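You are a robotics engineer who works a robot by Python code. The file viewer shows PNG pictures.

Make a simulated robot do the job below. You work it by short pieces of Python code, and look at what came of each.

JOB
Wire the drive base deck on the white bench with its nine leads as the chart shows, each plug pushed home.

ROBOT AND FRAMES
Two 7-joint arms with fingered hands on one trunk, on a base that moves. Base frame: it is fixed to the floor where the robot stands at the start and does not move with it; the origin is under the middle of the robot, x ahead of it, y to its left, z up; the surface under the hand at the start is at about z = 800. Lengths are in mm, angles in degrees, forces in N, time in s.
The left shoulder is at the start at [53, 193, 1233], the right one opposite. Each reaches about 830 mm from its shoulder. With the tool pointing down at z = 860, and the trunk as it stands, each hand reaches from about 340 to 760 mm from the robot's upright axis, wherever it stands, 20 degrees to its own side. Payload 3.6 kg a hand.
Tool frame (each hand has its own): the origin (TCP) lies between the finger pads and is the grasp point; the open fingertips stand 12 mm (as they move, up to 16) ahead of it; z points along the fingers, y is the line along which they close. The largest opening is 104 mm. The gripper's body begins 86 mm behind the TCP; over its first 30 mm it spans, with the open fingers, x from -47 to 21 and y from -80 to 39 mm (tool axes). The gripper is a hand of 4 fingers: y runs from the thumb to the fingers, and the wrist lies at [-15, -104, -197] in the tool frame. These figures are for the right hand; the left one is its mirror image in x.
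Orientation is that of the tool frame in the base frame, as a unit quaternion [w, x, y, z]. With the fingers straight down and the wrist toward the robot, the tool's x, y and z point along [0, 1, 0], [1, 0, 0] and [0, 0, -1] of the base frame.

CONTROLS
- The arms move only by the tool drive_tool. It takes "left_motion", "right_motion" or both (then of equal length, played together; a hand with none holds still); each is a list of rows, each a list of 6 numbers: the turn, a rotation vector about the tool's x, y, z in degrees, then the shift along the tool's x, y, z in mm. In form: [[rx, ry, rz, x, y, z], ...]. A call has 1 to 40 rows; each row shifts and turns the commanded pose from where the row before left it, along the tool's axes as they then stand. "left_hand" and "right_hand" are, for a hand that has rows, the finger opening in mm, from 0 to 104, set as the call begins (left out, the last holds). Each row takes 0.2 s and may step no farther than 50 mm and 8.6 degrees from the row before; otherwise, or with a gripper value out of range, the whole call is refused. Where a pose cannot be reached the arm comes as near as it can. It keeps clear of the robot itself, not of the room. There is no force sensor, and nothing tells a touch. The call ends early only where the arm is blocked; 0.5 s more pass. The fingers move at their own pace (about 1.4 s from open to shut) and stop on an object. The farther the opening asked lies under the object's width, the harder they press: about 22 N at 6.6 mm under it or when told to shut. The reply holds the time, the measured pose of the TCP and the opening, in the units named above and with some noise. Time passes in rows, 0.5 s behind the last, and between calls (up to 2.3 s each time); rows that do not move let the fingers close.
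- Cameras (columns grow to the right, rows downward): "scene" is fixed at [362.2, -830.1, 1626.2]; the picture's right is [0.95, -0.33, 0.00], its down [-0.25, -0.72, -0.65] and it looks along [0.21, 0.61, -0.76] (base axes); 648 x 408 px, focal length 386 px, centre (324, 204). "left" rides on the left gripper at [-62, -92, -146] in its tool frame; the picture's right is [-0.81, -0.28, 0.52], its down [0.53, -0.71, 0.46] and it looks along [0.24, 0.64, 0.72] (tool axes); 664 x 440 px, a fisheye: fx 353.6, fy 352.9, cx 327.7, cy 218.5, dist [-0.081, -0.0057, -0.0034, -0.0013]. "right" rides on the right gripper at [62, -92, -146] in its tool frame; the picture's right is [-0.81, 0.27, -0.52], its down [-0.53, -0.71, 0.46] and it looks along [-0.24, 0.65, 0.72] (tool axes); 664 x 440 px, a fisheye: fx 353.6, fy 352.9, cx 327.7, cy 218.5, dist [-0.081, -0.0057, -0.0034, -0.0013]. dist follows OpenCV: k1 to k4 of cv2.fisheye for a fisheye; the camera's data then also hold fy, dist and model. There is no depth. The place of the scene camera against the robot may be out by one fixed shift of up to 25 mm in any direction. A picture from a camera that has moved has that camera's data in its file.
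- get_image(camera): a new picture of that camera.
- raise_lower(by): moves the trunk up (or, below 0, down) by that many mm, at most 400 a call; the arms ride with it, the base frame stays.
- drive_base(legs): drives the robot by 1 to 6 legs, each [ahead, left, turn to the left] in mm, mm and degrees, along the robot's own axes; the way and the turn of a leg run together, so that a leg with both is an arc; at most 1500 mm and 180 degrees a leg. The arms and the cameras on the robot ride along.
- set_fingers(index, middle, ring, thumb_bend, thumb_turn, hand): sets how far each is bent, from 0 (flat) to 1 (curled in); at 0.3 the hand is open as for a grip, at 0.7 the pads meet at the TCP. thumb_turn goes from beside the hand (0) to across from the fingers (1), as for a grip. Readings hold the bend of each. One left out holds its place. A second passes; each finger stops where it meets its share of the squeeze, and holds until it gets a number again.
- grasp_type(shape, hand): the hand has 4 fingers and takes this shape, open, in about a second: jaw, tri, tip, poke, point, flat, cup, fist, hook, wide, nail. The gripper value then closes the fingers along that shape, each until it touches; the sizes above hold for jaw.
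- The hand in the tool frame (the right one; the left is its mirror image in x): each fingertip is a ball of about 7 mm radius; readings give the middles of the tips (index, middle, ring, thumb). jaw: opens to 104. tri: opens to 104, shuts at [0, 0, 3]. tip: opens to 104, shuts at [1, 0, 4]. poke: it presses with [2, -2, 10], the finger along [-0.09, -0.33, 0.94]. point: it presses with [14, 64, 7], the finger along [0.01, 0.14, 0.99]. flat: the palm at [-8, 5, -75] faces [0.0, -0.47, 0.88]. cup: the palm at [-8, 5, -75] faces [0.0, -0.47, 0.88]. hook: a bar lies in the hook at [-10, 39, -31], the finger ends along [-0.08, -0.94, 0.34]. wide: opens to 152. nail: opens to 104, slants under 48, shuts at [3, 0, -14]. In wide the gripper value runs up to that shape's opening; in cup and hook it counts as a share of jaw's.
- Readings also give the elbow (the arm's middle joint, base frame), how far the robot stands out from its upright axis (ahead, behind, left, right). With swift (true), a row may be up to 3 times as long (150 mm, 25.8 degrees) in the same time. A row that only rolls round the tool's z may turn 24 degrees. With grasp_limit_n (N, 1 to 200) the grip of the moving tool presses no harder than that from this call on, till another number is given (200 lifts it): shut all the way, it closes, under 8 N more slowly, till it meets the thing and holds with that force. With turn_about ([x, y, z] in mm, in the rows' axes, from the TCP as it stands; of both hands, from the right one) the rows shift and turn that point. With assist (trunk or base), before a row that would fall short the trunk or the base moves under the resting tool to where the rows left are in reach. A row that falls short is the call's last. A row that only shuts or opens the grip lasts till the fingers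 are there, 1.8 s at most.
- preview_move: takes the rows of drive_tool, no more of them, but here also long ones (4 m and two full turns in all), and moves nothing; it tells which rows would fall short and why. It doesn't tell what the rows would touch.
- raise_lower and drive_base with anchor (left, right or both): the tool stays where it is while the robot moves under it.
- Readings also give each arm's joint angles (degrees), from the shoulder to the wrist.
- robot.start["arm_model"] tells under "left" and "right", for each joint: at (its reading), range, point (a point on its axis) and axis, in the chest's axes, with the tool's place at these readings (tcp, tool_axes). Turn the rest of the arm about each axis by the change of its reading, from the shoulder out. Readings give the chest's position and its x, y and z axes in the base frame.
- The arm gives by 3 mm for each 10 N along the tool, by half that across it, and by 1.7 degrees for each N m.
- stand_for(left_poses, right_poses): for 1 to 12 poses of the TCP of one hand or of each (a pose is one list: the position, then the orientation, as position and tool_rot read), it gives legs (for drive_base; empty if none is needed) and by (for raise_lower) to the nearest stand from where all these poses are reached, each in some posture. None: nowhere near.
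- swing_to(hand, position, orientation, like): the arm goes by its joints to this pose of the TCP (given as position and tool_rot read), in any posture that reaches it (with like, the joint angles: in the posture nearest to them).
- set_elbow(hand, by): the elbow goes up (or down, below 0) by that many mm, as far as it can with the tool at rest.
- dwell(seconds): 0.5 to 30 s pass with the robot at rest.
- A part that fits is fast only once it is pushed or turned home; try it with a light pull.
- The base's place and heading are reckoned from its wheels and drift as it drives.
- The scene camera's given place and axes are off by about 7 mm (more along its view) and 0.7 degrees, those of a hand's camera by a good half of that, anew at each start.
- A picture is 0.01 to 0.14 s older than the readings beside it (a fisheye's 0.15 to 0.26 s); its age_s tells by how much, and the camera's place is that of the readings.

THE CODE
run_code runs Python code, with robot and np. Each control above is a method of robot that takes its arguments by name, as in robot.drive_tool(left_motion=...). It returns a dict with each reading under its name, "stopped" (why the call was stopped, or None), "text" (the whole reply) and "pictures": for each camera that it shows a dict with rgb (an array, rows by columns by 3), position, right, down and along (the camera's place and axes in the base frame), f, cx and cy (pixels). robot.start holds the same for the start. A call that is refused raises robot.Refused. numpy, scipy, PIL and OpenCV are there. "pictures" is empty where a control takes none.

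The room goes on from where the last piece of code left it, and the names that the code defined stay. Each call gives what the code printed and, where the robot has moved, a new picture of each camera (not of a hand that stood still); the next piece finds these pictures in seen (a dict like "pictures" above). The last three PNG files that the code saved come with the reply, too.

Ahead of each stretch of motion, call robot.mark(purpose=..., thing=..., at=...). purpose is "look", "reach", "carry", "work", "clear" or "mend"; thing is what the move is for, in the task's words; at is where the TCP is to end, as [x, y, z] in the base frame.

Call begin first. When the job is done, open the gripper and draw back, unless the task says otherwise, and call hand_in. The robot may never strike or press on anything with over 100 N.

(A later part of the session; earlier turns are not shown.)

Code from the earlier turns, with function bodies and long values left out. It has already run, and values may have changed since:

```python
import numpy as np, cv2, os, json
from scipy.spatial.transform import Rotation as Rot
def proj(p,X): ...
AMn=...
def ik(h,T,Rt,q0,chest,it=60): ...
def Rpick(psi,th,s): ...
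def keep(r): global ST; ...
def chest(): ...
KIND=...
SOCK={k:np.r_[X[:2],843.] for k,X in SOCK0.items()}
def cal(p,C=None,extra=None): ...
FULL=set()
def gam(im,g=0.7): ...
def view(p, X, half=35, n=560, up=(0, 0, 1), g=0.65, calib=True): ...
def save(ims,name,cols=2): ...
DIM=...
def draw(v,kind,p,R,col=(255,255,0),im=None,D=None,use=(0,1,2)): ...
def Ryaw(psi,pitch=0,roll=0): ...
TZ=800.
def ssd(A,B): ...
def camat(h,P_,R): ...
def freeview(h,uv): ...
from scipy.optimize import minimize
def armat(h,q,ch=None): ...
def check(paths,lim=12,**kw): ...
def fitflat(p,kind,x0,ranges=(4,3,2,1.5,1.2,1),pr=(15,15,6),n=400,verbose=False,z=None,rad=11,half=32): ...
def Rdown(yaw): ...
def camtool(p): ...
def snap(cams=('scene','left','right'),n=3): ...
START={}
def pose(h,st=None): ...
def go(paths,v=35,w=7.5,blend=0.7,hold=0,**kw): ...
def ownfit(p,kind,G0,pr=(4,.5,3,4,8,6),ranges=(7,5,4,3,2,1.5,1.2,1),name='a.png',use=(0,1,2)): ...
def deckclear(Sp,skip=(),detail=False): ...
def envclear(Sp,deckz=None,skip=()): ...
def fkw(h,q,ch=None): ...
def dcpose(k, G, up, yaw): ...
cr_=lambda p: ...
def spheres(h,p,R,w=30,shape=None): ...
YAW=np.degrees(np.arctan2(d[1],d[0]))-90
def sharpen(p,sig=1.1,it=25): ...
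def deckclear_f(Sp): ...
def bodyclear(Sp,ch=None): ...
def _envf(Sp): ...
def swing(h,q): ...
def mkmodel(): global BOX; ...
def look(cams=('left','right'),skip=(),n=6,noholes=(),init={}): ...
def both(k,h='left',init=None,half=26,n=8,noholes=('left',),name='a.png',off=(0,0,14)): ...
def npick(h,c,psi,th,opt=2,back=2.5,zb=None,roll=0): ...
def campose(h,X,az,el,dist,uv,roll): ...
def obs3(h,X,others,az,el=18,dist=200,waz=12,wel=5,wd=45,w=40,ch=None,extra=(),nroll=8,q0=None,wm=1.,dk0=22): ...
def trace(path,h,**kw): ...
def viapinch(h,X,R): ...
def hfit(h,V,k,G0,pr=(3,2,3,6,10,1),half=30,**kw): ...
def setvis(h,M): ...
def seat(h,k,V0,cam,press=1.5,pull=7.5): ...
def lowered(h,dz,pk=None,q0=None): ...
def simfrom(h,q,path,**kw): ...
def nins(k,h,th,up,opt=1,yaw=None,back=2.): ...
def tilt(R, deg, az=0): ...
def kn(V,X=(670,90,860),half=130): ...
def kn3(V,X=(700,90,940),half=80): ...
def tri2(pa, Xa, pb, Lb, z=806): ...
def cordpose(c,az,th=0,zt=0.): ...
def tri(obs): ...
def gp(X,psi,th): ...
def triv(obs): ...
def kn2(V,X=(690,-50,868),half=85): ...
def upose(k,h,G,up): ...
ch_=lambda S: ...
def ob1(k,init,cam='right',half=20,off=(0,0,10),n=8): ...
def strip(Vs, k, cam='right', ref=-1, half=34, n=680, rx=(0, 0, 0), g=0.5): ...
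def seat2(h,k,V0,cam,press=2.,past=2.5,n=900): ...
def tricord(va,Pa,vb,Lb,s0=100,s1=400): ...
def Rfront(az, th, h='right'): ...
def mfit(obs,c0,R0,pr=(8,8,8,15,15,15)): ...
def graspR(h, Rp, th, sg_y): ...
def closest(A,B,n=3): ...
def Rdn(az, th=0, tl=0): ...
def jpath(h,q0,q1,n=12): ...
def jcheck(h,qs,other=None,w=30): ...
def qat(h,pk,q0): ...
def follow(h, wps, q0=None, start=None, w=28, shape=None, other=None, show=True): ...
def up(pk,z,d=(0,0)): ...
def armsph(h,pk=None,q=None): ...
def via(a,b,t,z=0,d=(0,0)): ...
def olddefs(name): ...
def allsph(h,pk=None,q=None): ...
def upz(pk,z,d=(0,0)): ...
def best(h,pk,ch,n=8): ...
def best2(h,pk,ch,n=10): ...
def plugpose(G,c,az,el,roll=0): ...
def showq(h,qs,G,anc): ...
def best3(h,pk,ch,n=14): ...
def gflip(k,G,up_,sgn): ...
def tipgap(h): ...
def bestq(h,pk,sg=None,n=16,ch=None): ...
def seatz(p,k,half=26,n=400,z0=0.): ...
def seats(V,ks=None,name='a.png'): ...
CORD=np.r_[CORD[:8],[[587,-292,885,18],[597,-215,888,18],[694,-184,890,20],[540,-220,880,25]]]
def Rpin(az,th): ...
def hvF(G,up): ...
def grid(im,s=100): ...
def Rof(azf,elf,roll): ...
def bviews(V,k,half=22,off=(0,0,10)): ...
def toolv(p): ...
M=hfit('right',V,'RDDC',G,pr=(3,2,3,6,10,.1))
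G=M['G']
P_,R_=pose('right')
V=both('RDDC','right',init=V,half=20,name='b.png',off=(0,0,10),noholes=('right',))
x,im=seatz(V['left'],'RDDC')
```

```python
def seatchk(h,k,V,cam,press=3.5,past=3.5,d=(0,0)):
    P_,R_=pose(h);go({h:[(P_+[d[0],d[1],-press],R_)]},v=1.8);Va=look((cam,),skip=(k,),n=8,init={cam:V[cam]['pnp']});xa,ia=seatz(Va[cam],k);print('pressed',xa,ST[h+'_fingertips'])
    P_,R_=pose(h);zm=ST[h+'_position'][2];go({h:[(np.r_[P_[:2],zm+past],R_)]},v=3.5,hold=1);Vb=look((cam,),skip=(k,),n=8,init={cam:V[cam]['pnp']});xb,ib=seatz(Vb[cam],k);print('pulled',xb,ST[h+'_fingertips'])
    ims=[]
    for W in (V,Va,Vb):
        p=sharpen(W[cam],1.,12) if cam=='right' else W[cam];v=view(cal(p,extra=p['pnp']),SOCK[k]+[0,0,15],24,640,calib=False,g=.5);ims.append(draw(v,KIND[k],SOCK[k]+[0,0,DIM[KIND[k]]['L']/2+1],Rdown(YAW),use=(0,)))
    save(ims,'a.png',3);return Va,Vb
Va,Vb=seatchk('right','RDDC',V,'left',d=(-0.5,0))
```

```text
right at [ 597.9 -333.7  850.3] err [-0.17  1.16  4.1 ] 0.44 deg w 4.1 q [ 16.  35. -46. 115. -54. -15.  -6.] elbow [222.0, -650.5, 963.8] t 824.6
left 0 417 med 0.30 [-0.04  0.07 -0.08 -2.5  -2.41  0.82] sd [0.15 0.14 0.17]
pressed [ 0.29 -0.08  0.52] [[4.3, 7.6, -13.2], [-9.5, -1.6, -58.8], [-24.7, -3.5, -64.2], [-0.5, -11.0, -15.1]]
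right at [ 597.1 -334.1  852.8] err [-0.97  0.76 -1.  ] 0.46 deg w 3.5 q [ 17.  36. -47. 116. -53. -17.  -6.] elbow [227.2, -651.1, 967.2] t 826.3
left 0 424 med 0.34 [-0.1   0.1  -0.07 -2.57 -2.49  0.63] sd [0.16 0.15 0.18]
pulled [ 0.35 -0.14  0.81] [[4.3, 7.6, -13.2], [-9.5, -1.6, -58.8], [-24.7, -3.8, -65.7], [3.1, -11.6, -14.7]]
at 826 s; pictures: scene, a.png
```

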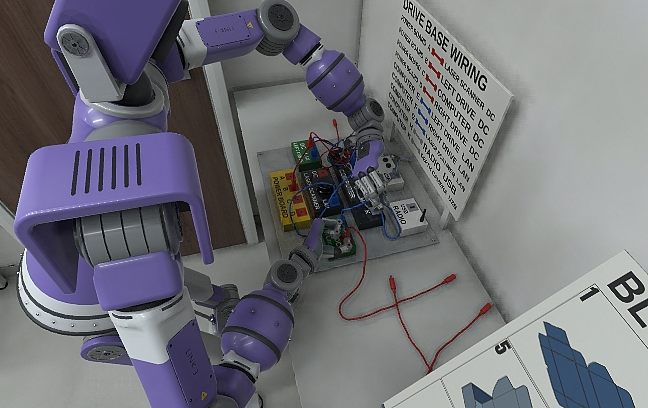

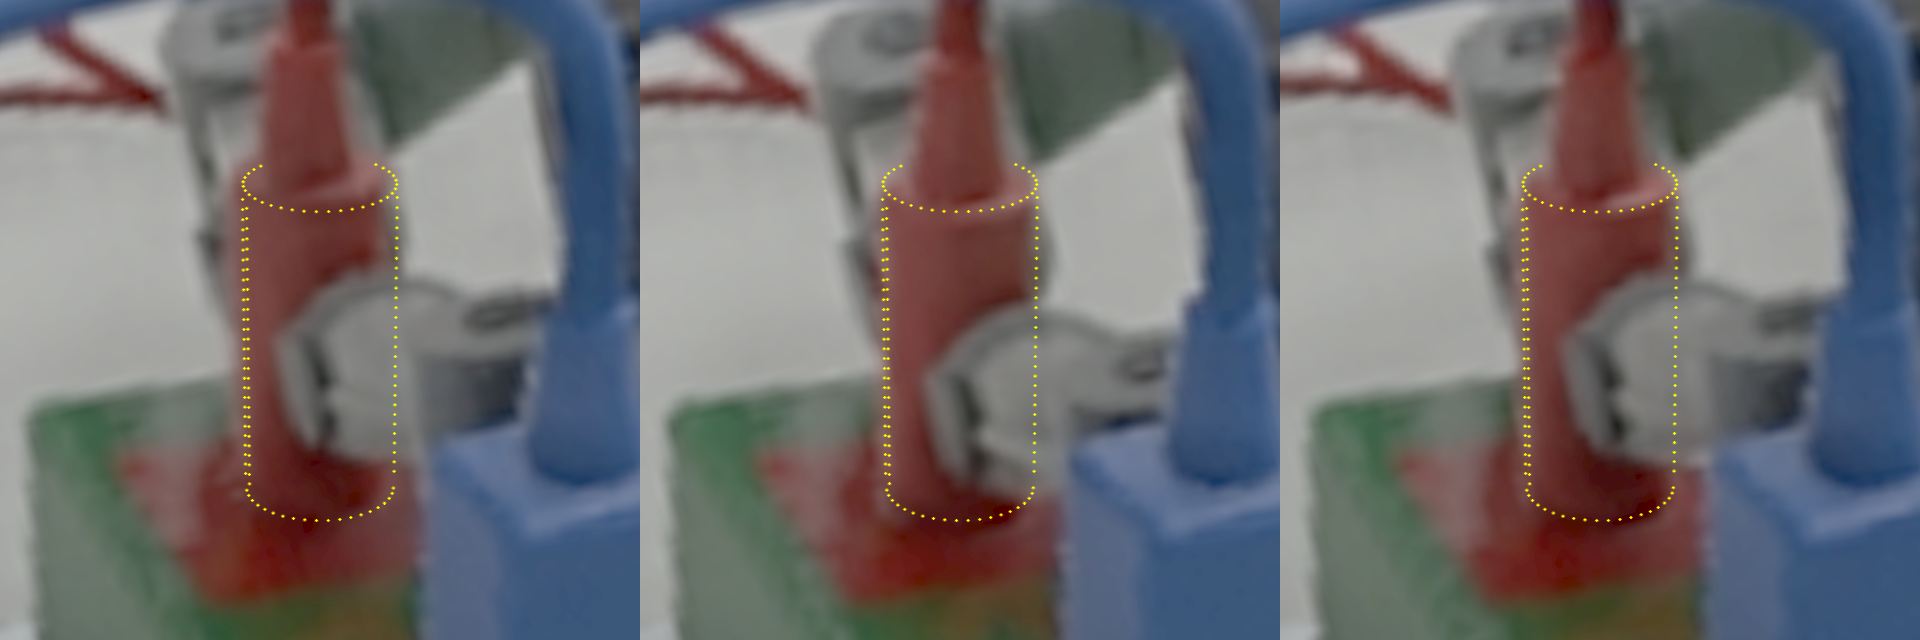

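```python
FULL.add('RDDC');mkmodel()
Vs=snap(('scene',),4);xb,im,cb=fitflat(Vs['scene'],'DC',(778,-494,8),n=500);print(xb)
pn=npick('right',(xb[0],xb[1],0),xb[2],16,opt=2,back=2,zb=TZ+6.5)
for ps in (xb[2],):
    print(best3('right',pn,chest()))
    pn1=npick('right',(xb[0],xb[1],0),xb[2],16,opt=1,back=2,zb=TZ+6.5);print('opt1',best3('right',pn1,chest()))
for yw in (75,88,105,130,160):
    print(yw,best3('right',dcpose('D',G,-9.2,yw),chest()),[round(deckclear(s[None])) for s in spheres('right',*dcpose('D',G,-9.2,yw),6,'nail')])
save([im],'a.png',1)
```

```text
[ 783.03 -493.14   12.15]
s30 m30 c83 [82, 23, -88, 68, 29, -85, 139] e[490, -585, 1083] / s8 m8 c55 [53, 4, -23, 68, 156, 86, -78] e[418, -497, 978]
opt1 s18 m18 c63 [84, 19, -63, 20, 107, -71, -124] e[505, -566, 1097] / s18 m18 c73 [79, 14, -20, 20, -114, 79, 56] e[502, -554, 1086]
75 s32 m36 c56 [39, 19, -95, 108, -67, -71, 8] e[320, -559, 938] / s-112 m10 c125 [-17, -13, -31, 108, -8, 4, -102] e[61, -399, 983] [8, 9, 7, 5, 9, 11, 22, 42, 40, 9, 21, 54, 104, 92]
88 s31 m31 c52 [58, 23, -112, 113, -61, -70, 18] e[396, -584, 982] / s-5 m8 c90 [2, 14, -49, 113, 110, 16, 164] e[144, -538, 934] [8, 9, 7, 8, 9, 11, 22, 42, 40, 10, 19, 52, 103, 92]
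105 s29 m29 c67 [5, 20, -44, 115, 44, -9, -123] e[165, -573, 937] / s2 m2 c54 [20, 30, -62, 115, 122, 13, 170] e[235, -620, 947] [8, 9, 7, 12, 9, 11, 22, 42, 40, 10, 18, 56, 108, 98]
130 s14 m14 c41 [42, 39, -75, 110, 149, -10, 158] e[326, -664, 989] / s34 m34 c39 [27, 34, -56, 110, -72, 21, 11] e[272, -641, 961] [8, 9, 7, 15, 9, 11, 22, 42, 40, 9, 30, 50, 69, 59]
160 s2 m2 c27 [71, 35, -97, 93, 162, -42, 157] e[433, -644, 1048] / s40 m51 c44 [43, 30, -58, 93, -58, 58, 3] e[349, -622, 973] [8, 9, 8, 5, 9, 11, 22, 42, 40, 17, 20, 10, 34, 9]
at 826 s; pictures: a.png
```

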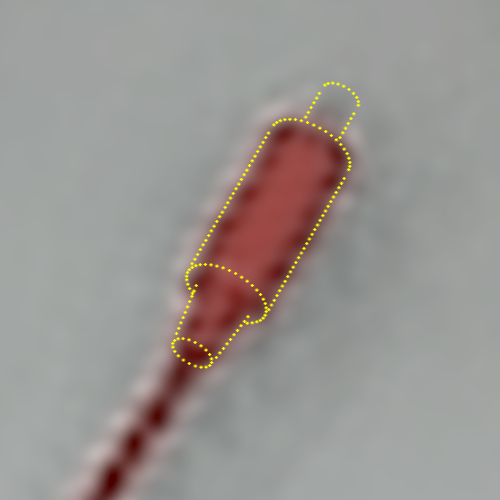

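```python
def jshow(h,q0,q1,G=None,w=21,shape='nail',other=None,n=12):
    oh='left' if h=='right' else 'right'
    if other is None: other=np.r_[spheres(oh,*pose(oh),ST[oh+'_gripper_width']),armat(oh,np.array(ST[oh+'_joint angles'],float))]
    for q in jpath(h,q0,q1,n)[::2]:
        P_,R_=fkw(h,q);al=np.r_[spheres(h,P_,R_,w,shape),armat(h,q)]
        print(P_.round(),'low %.0f'%(al[:14,2]-al[:14,3]).min(),('tip',(P_+R_@(G[0]+22*G[1][:,0])).round()) if G else '',{k:v for k,v in envclear(al).items() if v<50},'body %.0f other %.0f'%(bodyclear(al[:21],chest()),ssd(al,other)))
a1=upz(pose('right'),25,(-25,0));a2=upz(pose('right'),95,(-35,-20));qa=qat('right',a2,qat('right',a1,ST['right_joint angles']))
qh=qat('right',upz(pn,45),[82,23,-88,68,29,-85,139]);jshow('right',qa,qh)
follow('right',[a1,a2,via(a2,upz(pn,45),.5,50),upz(pn,45)],w=21,shape='nail')
```

```text
q [ 15.  40. -49. 124. -51. -22.  -9.] err 0.0 elbow [ 218. -670.  977.]
q [ 20.  51. -52. 139. -39. -33. -14.] err 0.0 elbow [ 241. -713. 1014.]
q [ 86.  27. -86.  75.  31. -90. 138.] err 0.0 elbow [ 494. -602. 1102.]
[ 563. -355.  949.] low 897  {} body 112 other 67
[ 600. -369.  873.] low 862  {'deck': -1} body 152 other 44
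[ 630. -382.  817.] low 809  {'poster': 33, 'bench': 7, 'deck': 4} body 183 other 33
[ 663. -397.  786.] low 782  {'poster': 12, 'bench': -9, 'deck': 27} body 214 other 50
[ 701. -419.  778.] low 779  {'poster': 19, 'bench': -9, 'deck': 20} body 238 other 13
[ 743. -452.  795.] low 798  {'poster': 42, 'bench': -3} body 236 other 12
[ 782. -494.  838.] low 842  {'chart': 33, 'bench': 40} body 231 other 30
n 28 err 0.2 margin 2 {'chart': 33, 'bench': 4, 'deck': 0} body -37 other 999 q [ 52 -20  13  75 -55 -76  77] elbow [ 406. -385.  990.]
at 826 s; pictures: none, as the robot has not moved
```

```python
for zz,dd in ((50,(0,0)),(50,(30,0)),(70,(40,20))):
    P={'right':[a1,a2,via(a2,upz(pn,45),.5,zz,dd),upz(pn,45)]};print(check(P,v=35,w=8.4))
Rm=Rpick(55,16,-1);qm=qat('right',(np.array([690,-420,950.]),Rm),[55,22,-55,105,0,-95,85]);jshow('right',qa,qm);jshow('right',qm,qh)
```

```text
right max err 0.1 q end [ 52. -20.  13.  75. -55. -76.  77.] elbow [ 406. -385.  990.] wrist [ 693. -407. 1024.]
  clear {'left': 690, 'door': 550, 'back': 73, 'chart': 33, 'poster': 112, 'bench': 3, 'deck': -4} q6 max 76 worst elbow y -731
rows 26 between arms -26
NOT OK: every row is in reach
False
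right max err 0.1 q end [ 52. -21.  13.  75. -55. -76.  77.] elbow [ 406. -384.  991.] wrist [ 693. -407. 1024.]
  clear {'left': 688, 'door': 551, 'back': 73, 'chart': 33, 'poster': 112, 'bench': 3, 'deck': -4} q6 max 76 worst elbow y -731
rows 26 between arms -27
NOT OK: every row is in reach
False
right max err 0.1 q end [ 52. -20.  13.  75. -55. -76.  77.] elbow [ 406. -385.  990.] wrist [ 693. -407. 1024.]
  clear {'left': 673, 'door': 550, 'back': 73, 'chart': 33, 'poster': 112, 'bench': 3, 'deck': -4} q6 max 76 worst elbow y -731
rows 26 between arms -42
NOT OK: every row is in reach
False
q [  57.   30.  -42.  120.   13. -102.   84.] err 0.0 elbow [ 408. -626. 1012.]
[ 563. -355.  949.] low 897  {} body 112 other 67
[ 606. -384.  933.] low 905  {} body 133 other 32
[ 638. -406.  923.] low 909  {} body 155 other 20
[ 660. -420.  919.] low 906  {'poster': 45} body 169 other 41
[ 676. -425.  922.] low 913  {'poster': 28} body 178 other 63
[ 686. -425.  933.] low 929  {'poster': 18} body 184 other 57
[ 690. -420.  950.] low 954  {'poster': 19} body 191 other 47
[ 690. -420.  950.] low 954  {'poster': 19} body 191 other 47
[ 702. -406.  923.] low 928  {'poster': 23} body 207 other 29
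[ 714. -402.  897.] low 902  {'poster': 31} body 224 other 19
[ 728. -409.  873.] low 878  {'poster': 40} body 229 other 25
[ 743. -427.  854.] low 859  {'poster': 49, 'deck': 47} body 230 other 22
[ 761. -455.  841.] low 847  {'bench': 45} body 231 other 17
[ 782. -494.  838.] low 842  {'chart': 33, 'bench': 40} body 231 other 30
at 826 s; pictures: scene
```

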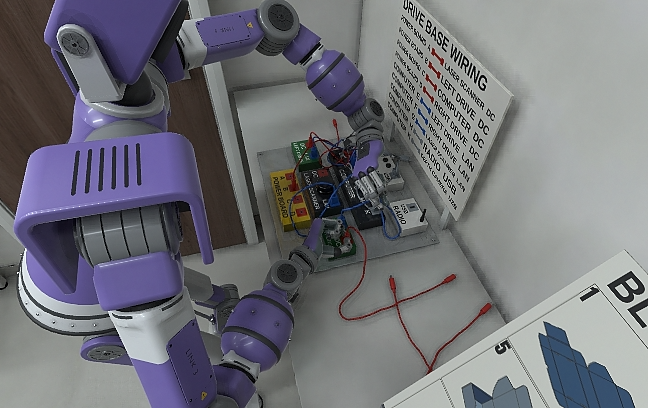

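```python
hvD=dcpose('D',G,13,82);qD=qat('right',hvD,[45,20,-100,110,-65,-70,12]);SRD=np.r_[spheres('right',*hvD,6,'nail'),armat('right',qD)]
oL=obs3('left',SOCK['D']+[0,0,5],[SRD,CORD],az=-120,el=25,dist=205,waz=8,wm=.6)
qL=follow('left',[via(pose('left'),oL[2],.5,15),oL[2]],w=12)[0];SLD=np.r_[spheres('left',*oL[2],12),armat('left',qL)]
qm=qat('right',(np.array([690,-425,935.]),Rpick(52,14,-1)),[52,18,-45,110,0,-95,85]);jshow('right',qa,qm,other=SLD);jshow('right',qm,qh,other=SLD)
```

```text
q [  47.   23. -100.  116.  -62.  -69.    7.] err 0.0 elbow [ 352. -581.  957.]
J 2.0 az/el/d -115 29 203 uv [572. 113.] tcp [ 623. -235.  961.] cam [582. -57. 943.] q [ 112.   49. -133.   94.   24.   55.   -5.] elbow [ 457.  118. 1212.] env 118 deck 31 other 30 body 256 turn 13
J 2.5 az/el/d -127 30 235 uv [572. 113.] tcp [ 611. -233.  996.] cam [628. -54. 961.] q [ 115.   43. -132.   85.   17.   74.   -7.] elbow [ 477.   96. 1222.] env 129 deck 47 other 32 body 250 turn 16
J 3.0 az/el/d -122 29 247 uv [502. 213.] tcp [ 464. -121.  922.] cam [620. -34. 964.] q [ 112.   60. -131.   98.  -36.   76.  -88.] elbow [ 411.  157. 1210.] env 74 deck 36 other 31 body 265 turn 109
n 6 err 0.1 margin 14 {'deck': 38} body 223 other 999 q [ 113   49 -133   94   24   55   -5] elbow [ 458.  118. 1212.]
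q [  53.   26.  -38.  117.    6. -104.   81.] err 0.1 elbow [ 400. -606.  994.]
[ 563. -355.  949.] low 897  {} body 112 other 86
[ 608. -386.  933.] low 903  {} body 134 other 78
[ 641. -411.  922.] low 908  {} body 153 other 101
[ 664. -427.  916.] low 903  {} body 167 other 126
[ 679. -433.  916.] low 906  {'poster': 40} body 179 other 105
[ 687. -432.  922.] low 919  {'poster': 34} body 186 other 100
[ 690. -425.  935.] low 939  {'poster': 38} body 192 other 118
[ 690. -425.  935.] low 939  {'poster': 38} body 192 other 118
[ 703. -406.  912.] low 918  {'poster': 39} body 208 other 98
[ 714. -398.  889.] low 894  {'poster': 44} body 218 other 90
[ 727. -403.  868.] low 873  {'poster': 49, 'deck': 46} body 225 other 94
[ 743. -421.  850.] low 856  {'deck': 40} body 227 other 91
[ 761. -452.  840.] low 845  {'bench': 44} body 230 other 100
[ 782. -494.  838.] low 842  {'chart': 33, 'bench': 40} body 231 other 123
at 826 s; pictures: none, as the robot has not moved
```

```python
robot.mark(purpose='clear',thing='red plug in RIGHT DRIVE DC',at=a2[0].round().tolist())
r=keep(robot.drive_tool(right_motion=[[0]*6],right_hand=21))
P={'left':[via(pose('left'),oL[2],.5,15),oL[2]],'right':[upz(pose('right'),10,(-12,0)),a1,a2]}
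go(P,v=22)
V=look(n=5,noholes=('right',));seats({'right':V['right']},['RDDC','RDLAN'],name='c.png');VL=V
robot.mark(purpose='reach',thing='other red plug of lead R1',at=pn[0].round().tolist())
swing('right',qm);swing('right',qh)
V=snap(('right','scene'),5);x,im,c=fitflat(V['right'],'DC',xb,n=640,rad=6);print(x);save([im],'a.png',1)
save([cv2.resize(gam(VL[c]['rgb'],.7),None,fx=1.5,fy=1.5,interpolation=cv2.INTER_CUBIC) for c in ('left','right')],'b.png')
```

```text
left at [ 623.  -236.1  958.6] err [ 0.05 -0.88 -2.36] 0.24 deg w 12.2 q [ 107.   51. -124.   94.   17.   53.    1.] elbow [445.5, 128.3, 1194.5] t 829.8
right at [ 563.7 -355.5  947.7] err [ 0.63 -0.64 -1.1 ] 0.38 deg w 20.9 q [ 20.  50. -52. 139. -37. -32. -15.] elbow [238.7, -715.2, 1013.6] t 829.8
left 2 424 med 0.20 [ 0.41 -0.27 -0.03 -2.6  -2.04  2.47] sd [0.17 0.15 0.15]
right 0 642 med 0.49 [-0.04 -0.    0.06 -2.12  3.65 -0.27] sd [0.22 0.22 0.27]
RDDC right [ 0.03 -0.04  0.79] dist 225 el 21
RDLAN right [-0.19  0.18  1.81] dist 253 el 18
stopped None q [  52.   24.  -36.  117.    5. -104.   79.] pos [689.9, -425.4, 932.9] elbow [394.9, -598.6, 985.1] t 831.9
stopped None q [ 83.  26. -82.  75.  28. -92. 136.] pos [782.0, -494.9, 835.1] elbow [488.5, -601.0, 1090.1] t 833.8
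[ 788.96 -492.42   12.11]
at 834 s; pictures: scene, right, left, c.png, a.png, b.png
```

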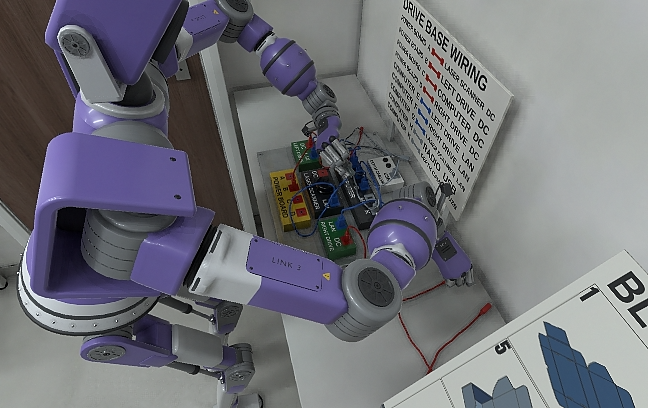

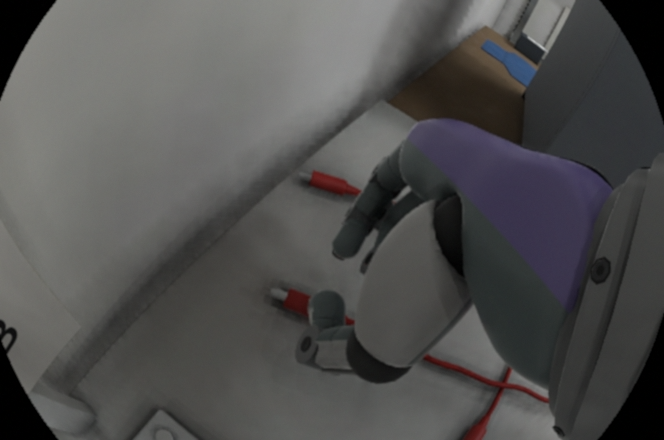

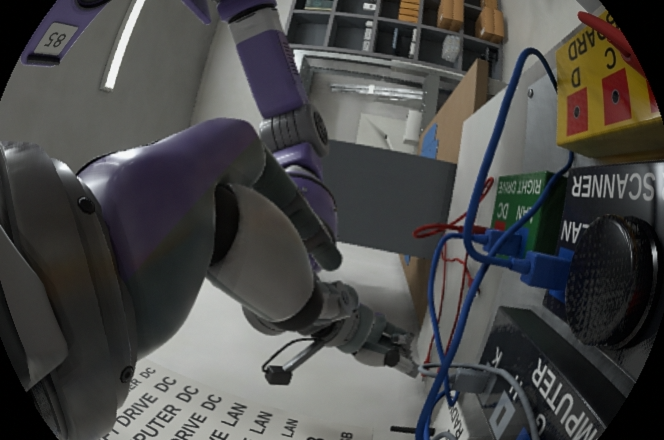

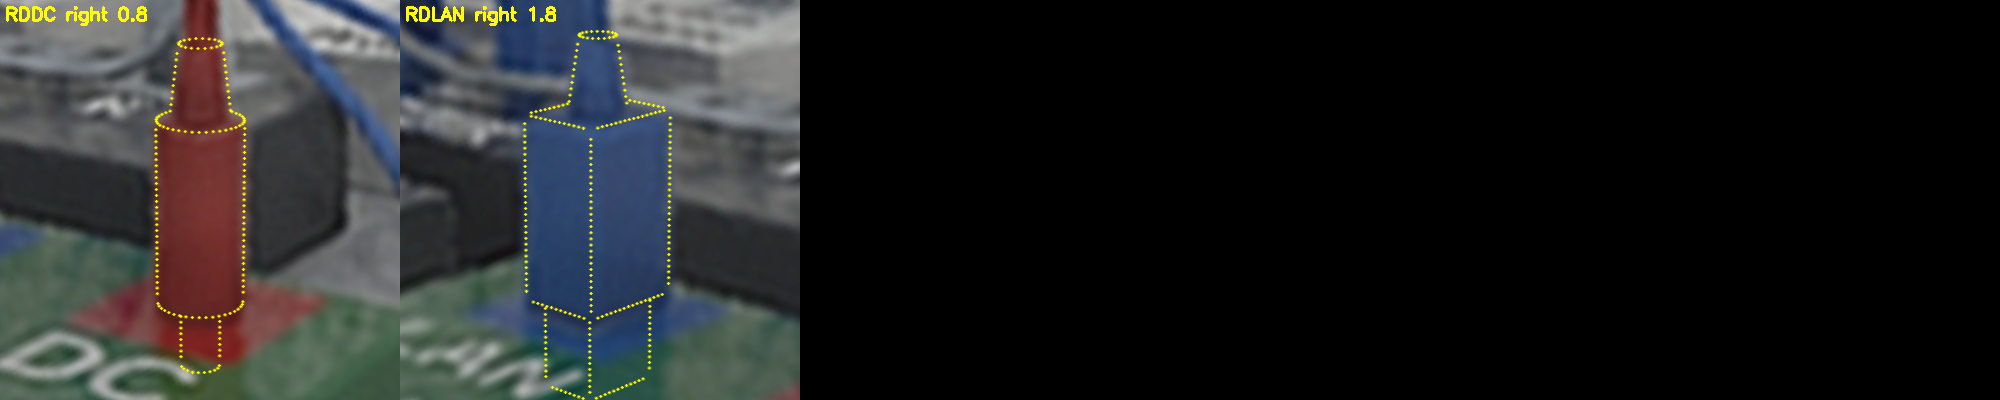

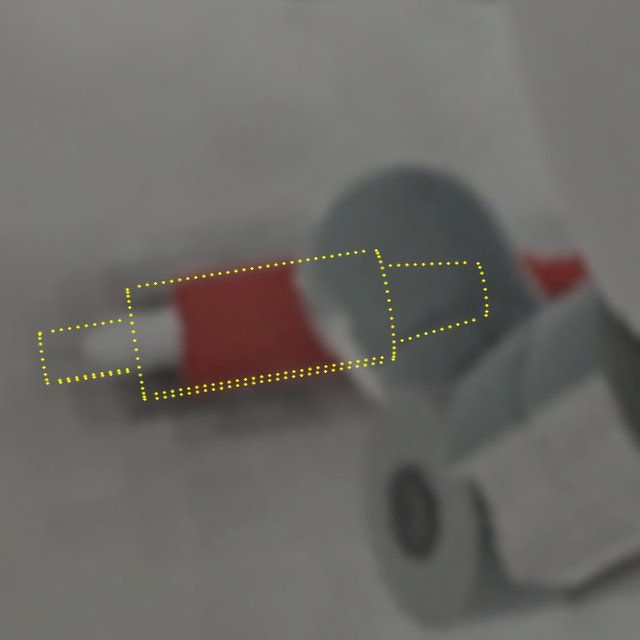

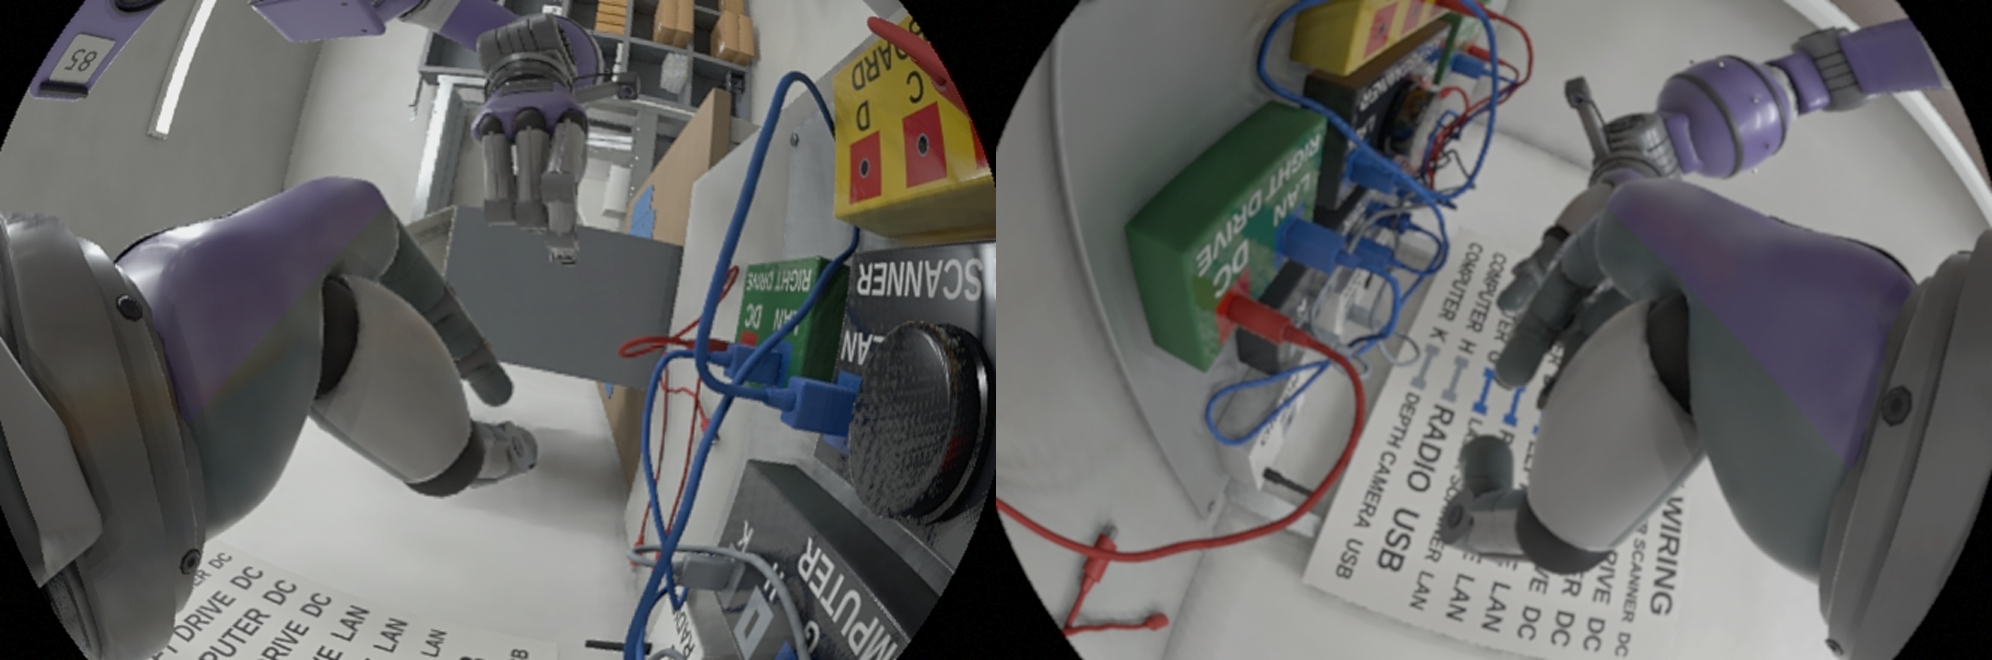

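```python
x,im,c=fitflat(V['right'],'DC',(783.8,-493.5,12),n=640,rad=0,ranges=(2,1.5,1.2,1));print(x)
va=view(cal(VL['left'],extra=VL['left']['pnp']),[530,-225,860],95,800,calib=False,g=.6);vb=view(V['scene'],[530,-225,860],120,800,g=.7)
save([grid(va['rgb']),grid(vb['rgb'])],'b.png');save([im],'a.png',1)
```

```text
[ 784.61 -493.5    12.08]
at 834 s; pictures: b.png, a.png
```

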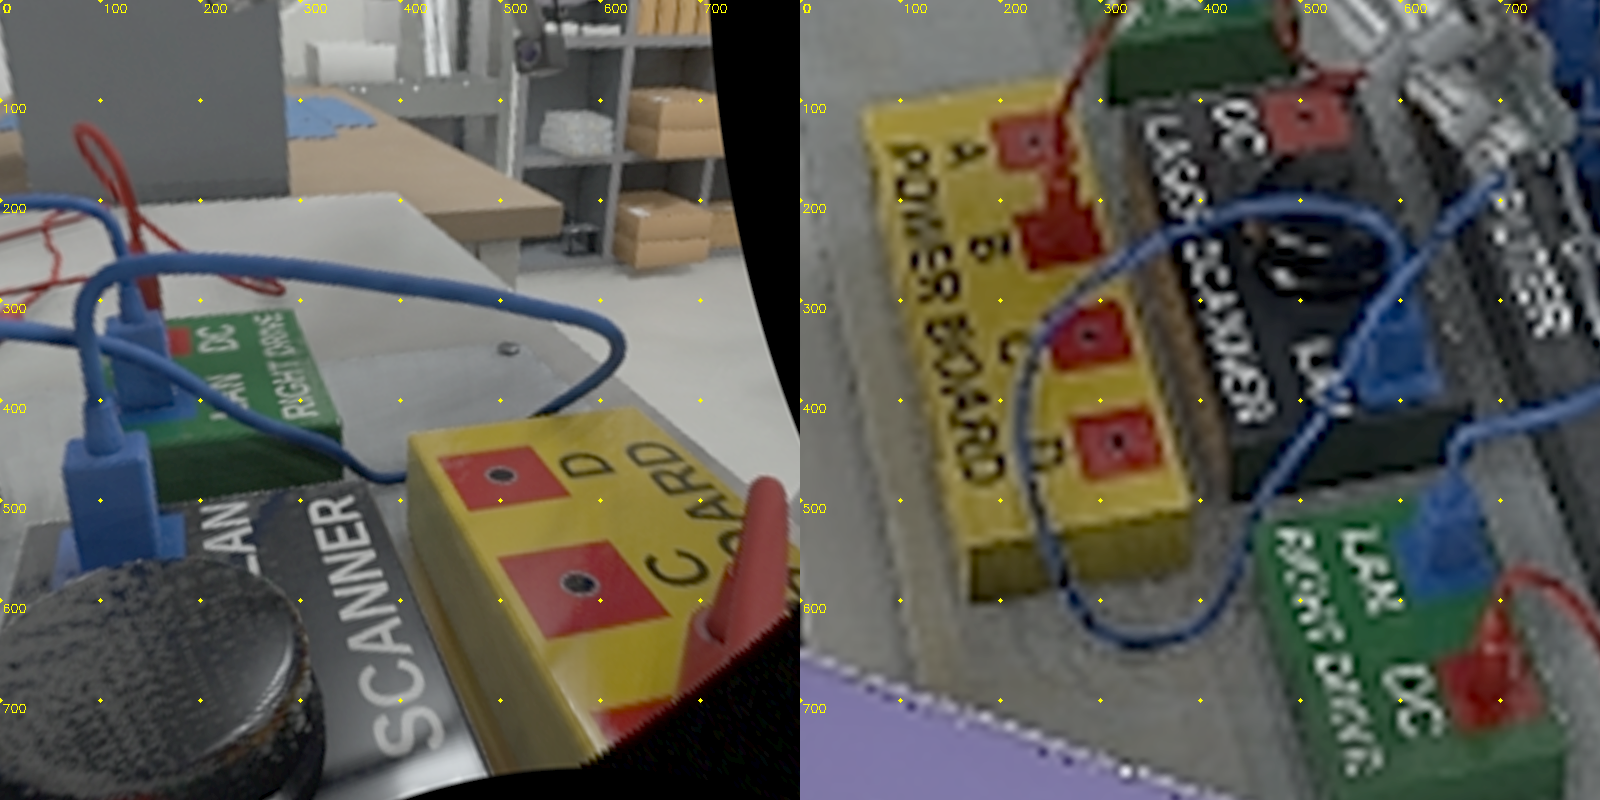

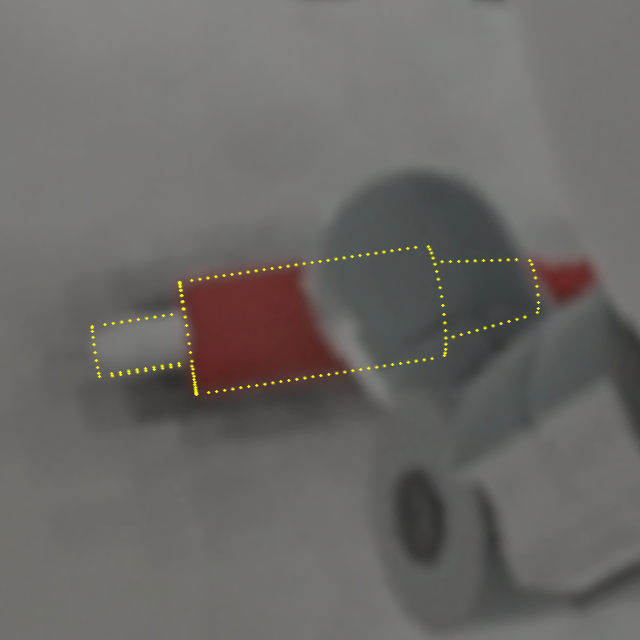

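```python
L1=[(600,250),(560,215),(490,203),(420,215),(340,255),(260,315),(225,370),(222,450),(240,530),(270,600),(320,640),(370,638),(420,605),(455,520),(500,450),(560,360),(640,240),(700,180)]
LP=tricord(va,[(120,268),(200,263),(300,270),(400,285),(500,302),(580,318),(615,340),(605,370),(570,400)],vb,L1[:12],100,400);print(LP)
print(tricord(va,[(400,477),(350,460),(300,435),(230,405),(150,365),(50,335)],vb,L1[11:],100,400))
pn=npick('right',(x[0],x[1],0),x[2],16,opt=2,back=2,zb=TZ+6.5);G0=(pn[1].T@(c-pn[0]),pn[1].T@Ryaw(x[2]))
START['right']=camtool(V['right'])
go({'right':[upz(pn,15),upz(pn,-0.5)]},v=9,w=3)
Vy=snap(('right',),4);save([view(Vy['right'],c,35,700,g=.6)],'a.png',1);print(ST['right_fingertips'])
```

```text
[[ 587.9 -208.8  902.3    0.1]
 [ 574.5 -200.   904.5    0.7]
 [ 558.2 -193.9  903.5    0.7]
 [ 540.6 -191.9  899.7    0.4]
 [ 475.7 -287.8  857.7    0.4]
 [ 498.6 -199.9  885.8    0.1]
 [ 478.4 -216.7  872.     0.1]
 [ 475.5 -223.8  860.7    0.3]
 [ 474.7 -240.5  844.4    0.3]]
[[ 515.6 -268.9  810.6    0.2]
 [ 534.4 -257.5  826.4    0.1]
 [ 550.4 -246.3  842.9    0.4]
 [ 568.5 -236.2  859.2    0.3]
 [ 585.2 -227.2  875.4    0.8]
 [ 602.4 -216.3  888.4    0.3]]
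right at [ 783.8 -492.2  793.2] err [0.27 2.35 0.63] 0.47 deg w 20.9 q [ 79.  23. -82.  68.  25. -86. 136.] elbow [483.1, -583.5, 1071.9] t 835.5
[[2.1, 18.1, -14.1], [-9.3, -3.0, -47.5], [-25.2, -7.2, -56.6], [2.3, -17.9, -15.2]]
at 835 s; pictures: scene, right, a.png
```

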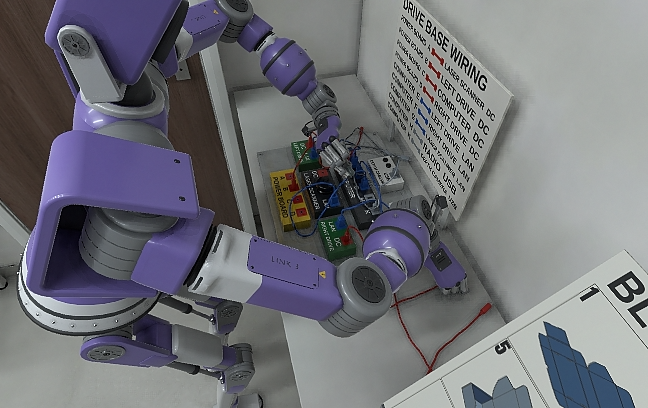

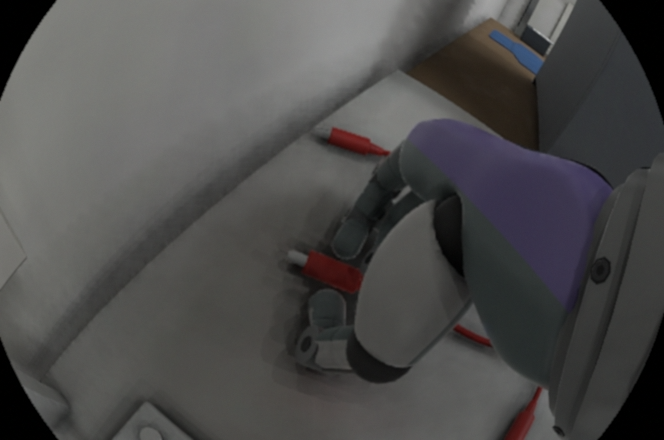

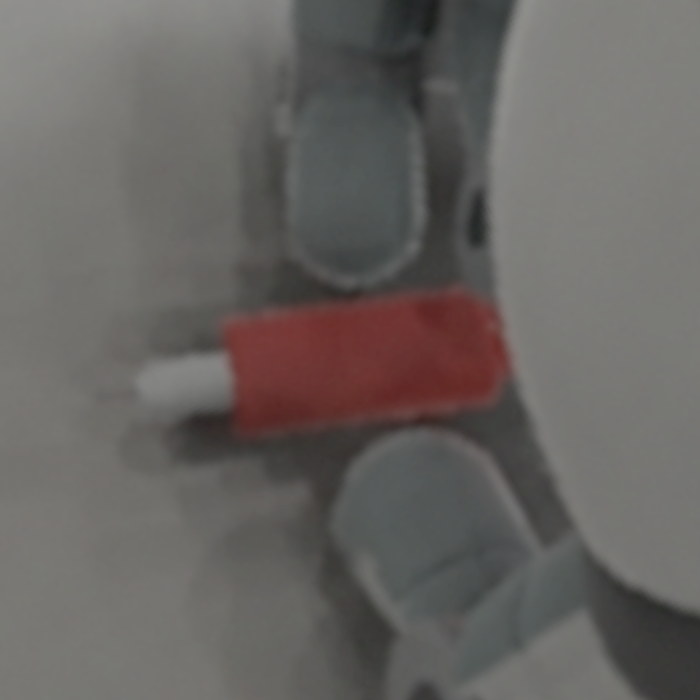

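```python
go({'right':[upz(pn,-2.2)]},v=2)
r=keep(robot.drive_tool(right_motion=[[0]*6],right_hand=0,grasp_limit_n=200));print(ST['right_gripper_width'],tipgap('right'),ST['right_position'])
robot.mark(purpose='carry',thing='red plug of lead R1 to power board port D',at=hvD[0].round().tolist())
P_,R_=pose('right');go({'right':[(P_+[0,0,16],R_),(P_+[-8,0,50],R_)]},v=10);print(ST['right_gripper_width'],tipgap('right'),ST['right_fingertips'])
Vy=snap(('right',),5);G=ownfit(Vy['right'],'DC',G0,pr=(4,1,3,6,8,.1),use=(0,2));print(G0[0],G0[1][:,0])
print(pose('left')[1].round(2),ST['left_fingertips'])
```

```text
right at [ 781.9 -492.9  792.5] err [-1.63  1.65  1.63] 0.33 deg w 21.7 q [ 79.  23. -82.  67.  25. -86. 136.] elbow [483.1, -583.5, 1071.9] t 836.2
12.9 25.1 [781.9, -492.9, 792.4]
right at [ 775.7 -493.7  842.9] err [0.17 0.85 2.03] 0.43 deg w 6.1 q [ 83.  28. -81.  78.  28. -93. 136.] elbow [487.3, -608.5, 1089.9] t 838.8
6.1 21.5 [[4.2, 9.3, -14.1], [-7.2, -2.9, -58.5], [-25.1, -5.1, -66.1], [1.7, -12.0, -15.5]]
x [ 0.1   1.61 -1.32  1.01  0.16  0.  ] 
sd [0.07 0.52 0.81 0.54 0.77 0.1 ] inl [51] med res 0.40
G [  4.83  -2.41 -11.88] axis [ 0.96 -0.02  0.28] y [-0.02 -1.   -0.  ]
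[  5.1   -0.8  -13.18] [0.96 0.   0.28]
[[ 0.69 -0.62  0.38]
 [-0.12 -0.61 -0.78]
 [ 0.72  0.49 -0.49]] [[-0.6, 13.0, 3.4], [9.3, -3.1, -47.6], [24.6, -6.9, -56.6], [-0.6, -14.1, 2.6]]
at 839 s; pictures: scene, right, a.png
```

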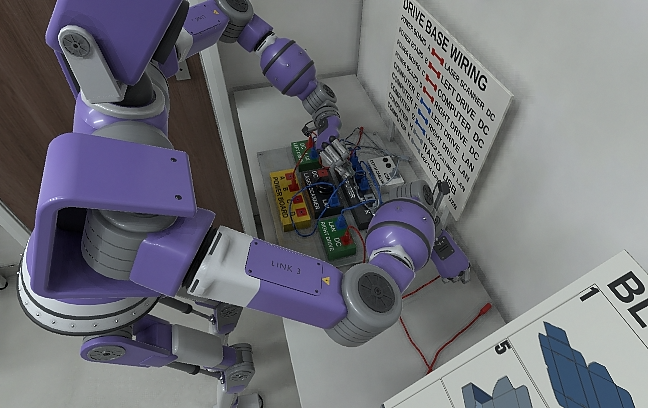

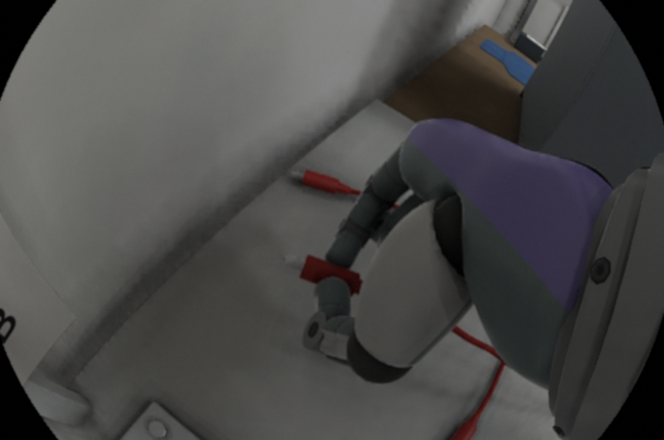

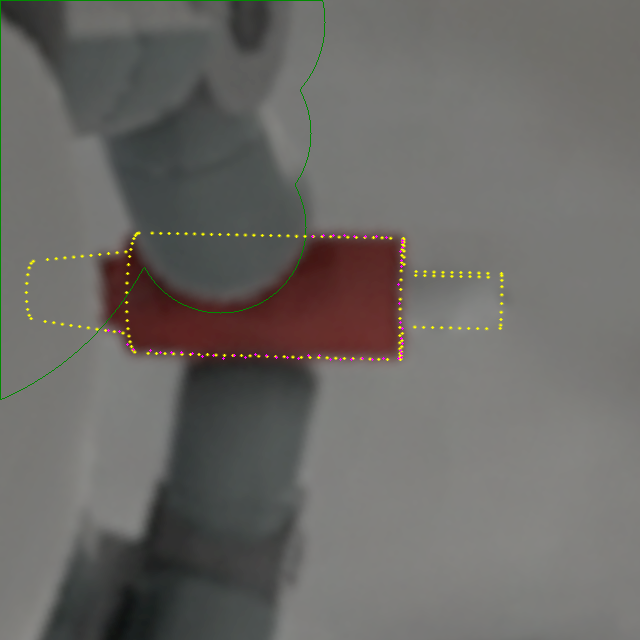

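```python
G=(np.array([5.1,-2.2,-12.6]),G[1]);hvD=dcpose('D',G,13,82);qD=qat('right',hvD,[45,20,-100,110,-65,-70,12]);SRD=np.r_[spheres('right',*hvD,6,'nail'),armat('right',qD)]
ch=chest();rngL=AMn['left']['rng'];qL0=np.array(ST['left_joint angles'],float);R0=pose('left')[1]
A0=np.array([563,-178,896.]);A1=np.array([560,-246,894.])
def evp(rv,rep=False):
    R=Rot.from_rotvec(np.radians(rv)).as_matrix()@R0;J=(np.linalg.norm(rv)/60)**2
    for A in (A0,A1):
        p=A-R@[0,0,3.];q,e,pts=ik('left',p,R,qL0,ch,25);al=np.r_[spheres('left',p,R,4),armat('left',q,ch)]
        mg=np.min(np.minimum(q-rngL[:,0],rngL[:,1]-q));dk=deckclear_f(al);en=min(_envf(al).values());dd=ssd(al,SRD);cd=ssd(al[9:],CORD[:7])
        J+=e+(max(0,15-mg)/4)**2+(max(0,15-dk)/4)**2+(max(0,35-en)/6)**2+(max(0,5-cd)/8)**2+((max(0,22-dd)/5)**2 if A is A1 else 0)
    c=camat('left',p,R);d=SOCK['D']-c['position'];az=np.degrees(np.arctan2(d[1],d[0]));el=-np.degrees(np.arcsin(d[2]/np.linalg.norm(d)))
    J+=((az+116)/6)**2+((el-26)/6)**2+sum((max(0,35-freeview('left',proj(c,SOCK['D']+[0,0,z_])))/10)**2 for z_ in (0,35))
    if rep: print('J %.1f'%J,np.round(rv),'z',R[:,2].round(2),'y',R[:,1].round(2),'cam',c['position'].round(),'az %.0f el %.0f d %.0f'%(az,el,np.linalg.norm(d)),proj(c,SOCK['D']).round(),'q',q.round(),'deck %d env %d other %d cord %d'%(dk,en,dd,cd))
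    return J,R
best=[]
for s in ([20,0,0],[20,-20,-20],[30,20,-30],[10,30,-20]):
    o=minimize(lambda v:evp(v)[0],np.array(s,float),method='Nelder-Mead',options=dict(maxfev=150,xatol=1,fatol=.05,initial_simplex=np.array(s,float)+np.r_[np.zeros((1,3)),15*np.eye(3)]));best.append(evp(o.x,True))
Rp_=min(best,key=lambda b:b[0])[1]
```

```text
q [ 47.  23. -98. 119. -54. -69.   3.] err 0.1 elbow [ 354. -583.  958.]
J 4.2 [ 12.   7. -14.] z [ 0.12 -0.72 -0.68] y [-0.7  -0.55  0.46] cam [563. -62. 918.] az -110 el 25 d 183 [470. 216.] q [ 109.   43. -133.   93.    7.   55.    9.] deck 8 env 79 other 28 cord 12
J 4.2 [ 11.   8. -14.] z [ 0.11 -0.73 -0.68] y [-0.7  -0.54  0.47] cam [564. -62. 917.] az -110 el 25 d 183 [471. 218.] q [ 109.   43. -133.   92.    7.   56.   10.] deck 8 env 79 other 29 cord 11
J 4.2 [ 11.   7. -14.] z [ 0.12 -0.72 -0.68] y [-0.7  -0.54  0.46] cam [563. -62. 917.] az -110 el 25 d 183 [471. 217.] q [ 109.   43. -133.   93.    7.   56.    9.] deck 8 env 79 other 28 cord 12
J 4.2 [ 11.   7. -14.] z [ 0.12 -0.73 -0.68] y [-0.7  -0.54  0.46] cam [564. -62. 917.] az -110 el 25 d 183 [471. 217.] q [ 109.   43. -133.   92.    7.   56.    9.] deck 8 env 79 other 28 cord 11
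at 839 s; pictures: none, as the robot has not moved
```

```python
pa=(A0-Rp_@[0,0,3.],Rp_);pb=(A1-Rp_@[0,0,3.],Rp_)
robot.mark(purpose='work',thing='push blue cord loop off power board port D',at=pb[0].round().tolist())
P={'left':[upz(pa,50,(8,-5)),upz(pa,3),pb]}
if check(P): go(P,v=18,left_hand=4,blend=.4)
V=snap(('left','scene'),4);vb=view(V['scene'],[530,-235,860],120,800,g=.7);va=view(V['left'],[520,-225,860],80,800,g=.6)
save([grid(va['rgb']),grid(vb['rgb'])],'b.png')
```

```text
left max err 0.1 q end [ 108.   43. -132.   92.    6.   56.   10.] elbow [ 476.   95. 1194.] wrist [621. -50. 990.]
  clear {'left': 209, 'door': 121, 'back': 214, 'chart': 170, 'poster': 473, 'bench': 77, 'deck': 10} q6 max 65 worst elbow y 150
rows 8 between arms 122
left at [ 558.  -243.5  893.7] err [-1.65  0.32 -2.33] 0.53 deg w 2.3 q [ 103.   46. -123.   92.   -2.   56.   16.] elbow [462.8, 105.9, 1175.6] t 841.7
at 842 s; pictures: scene, left, b.png
```

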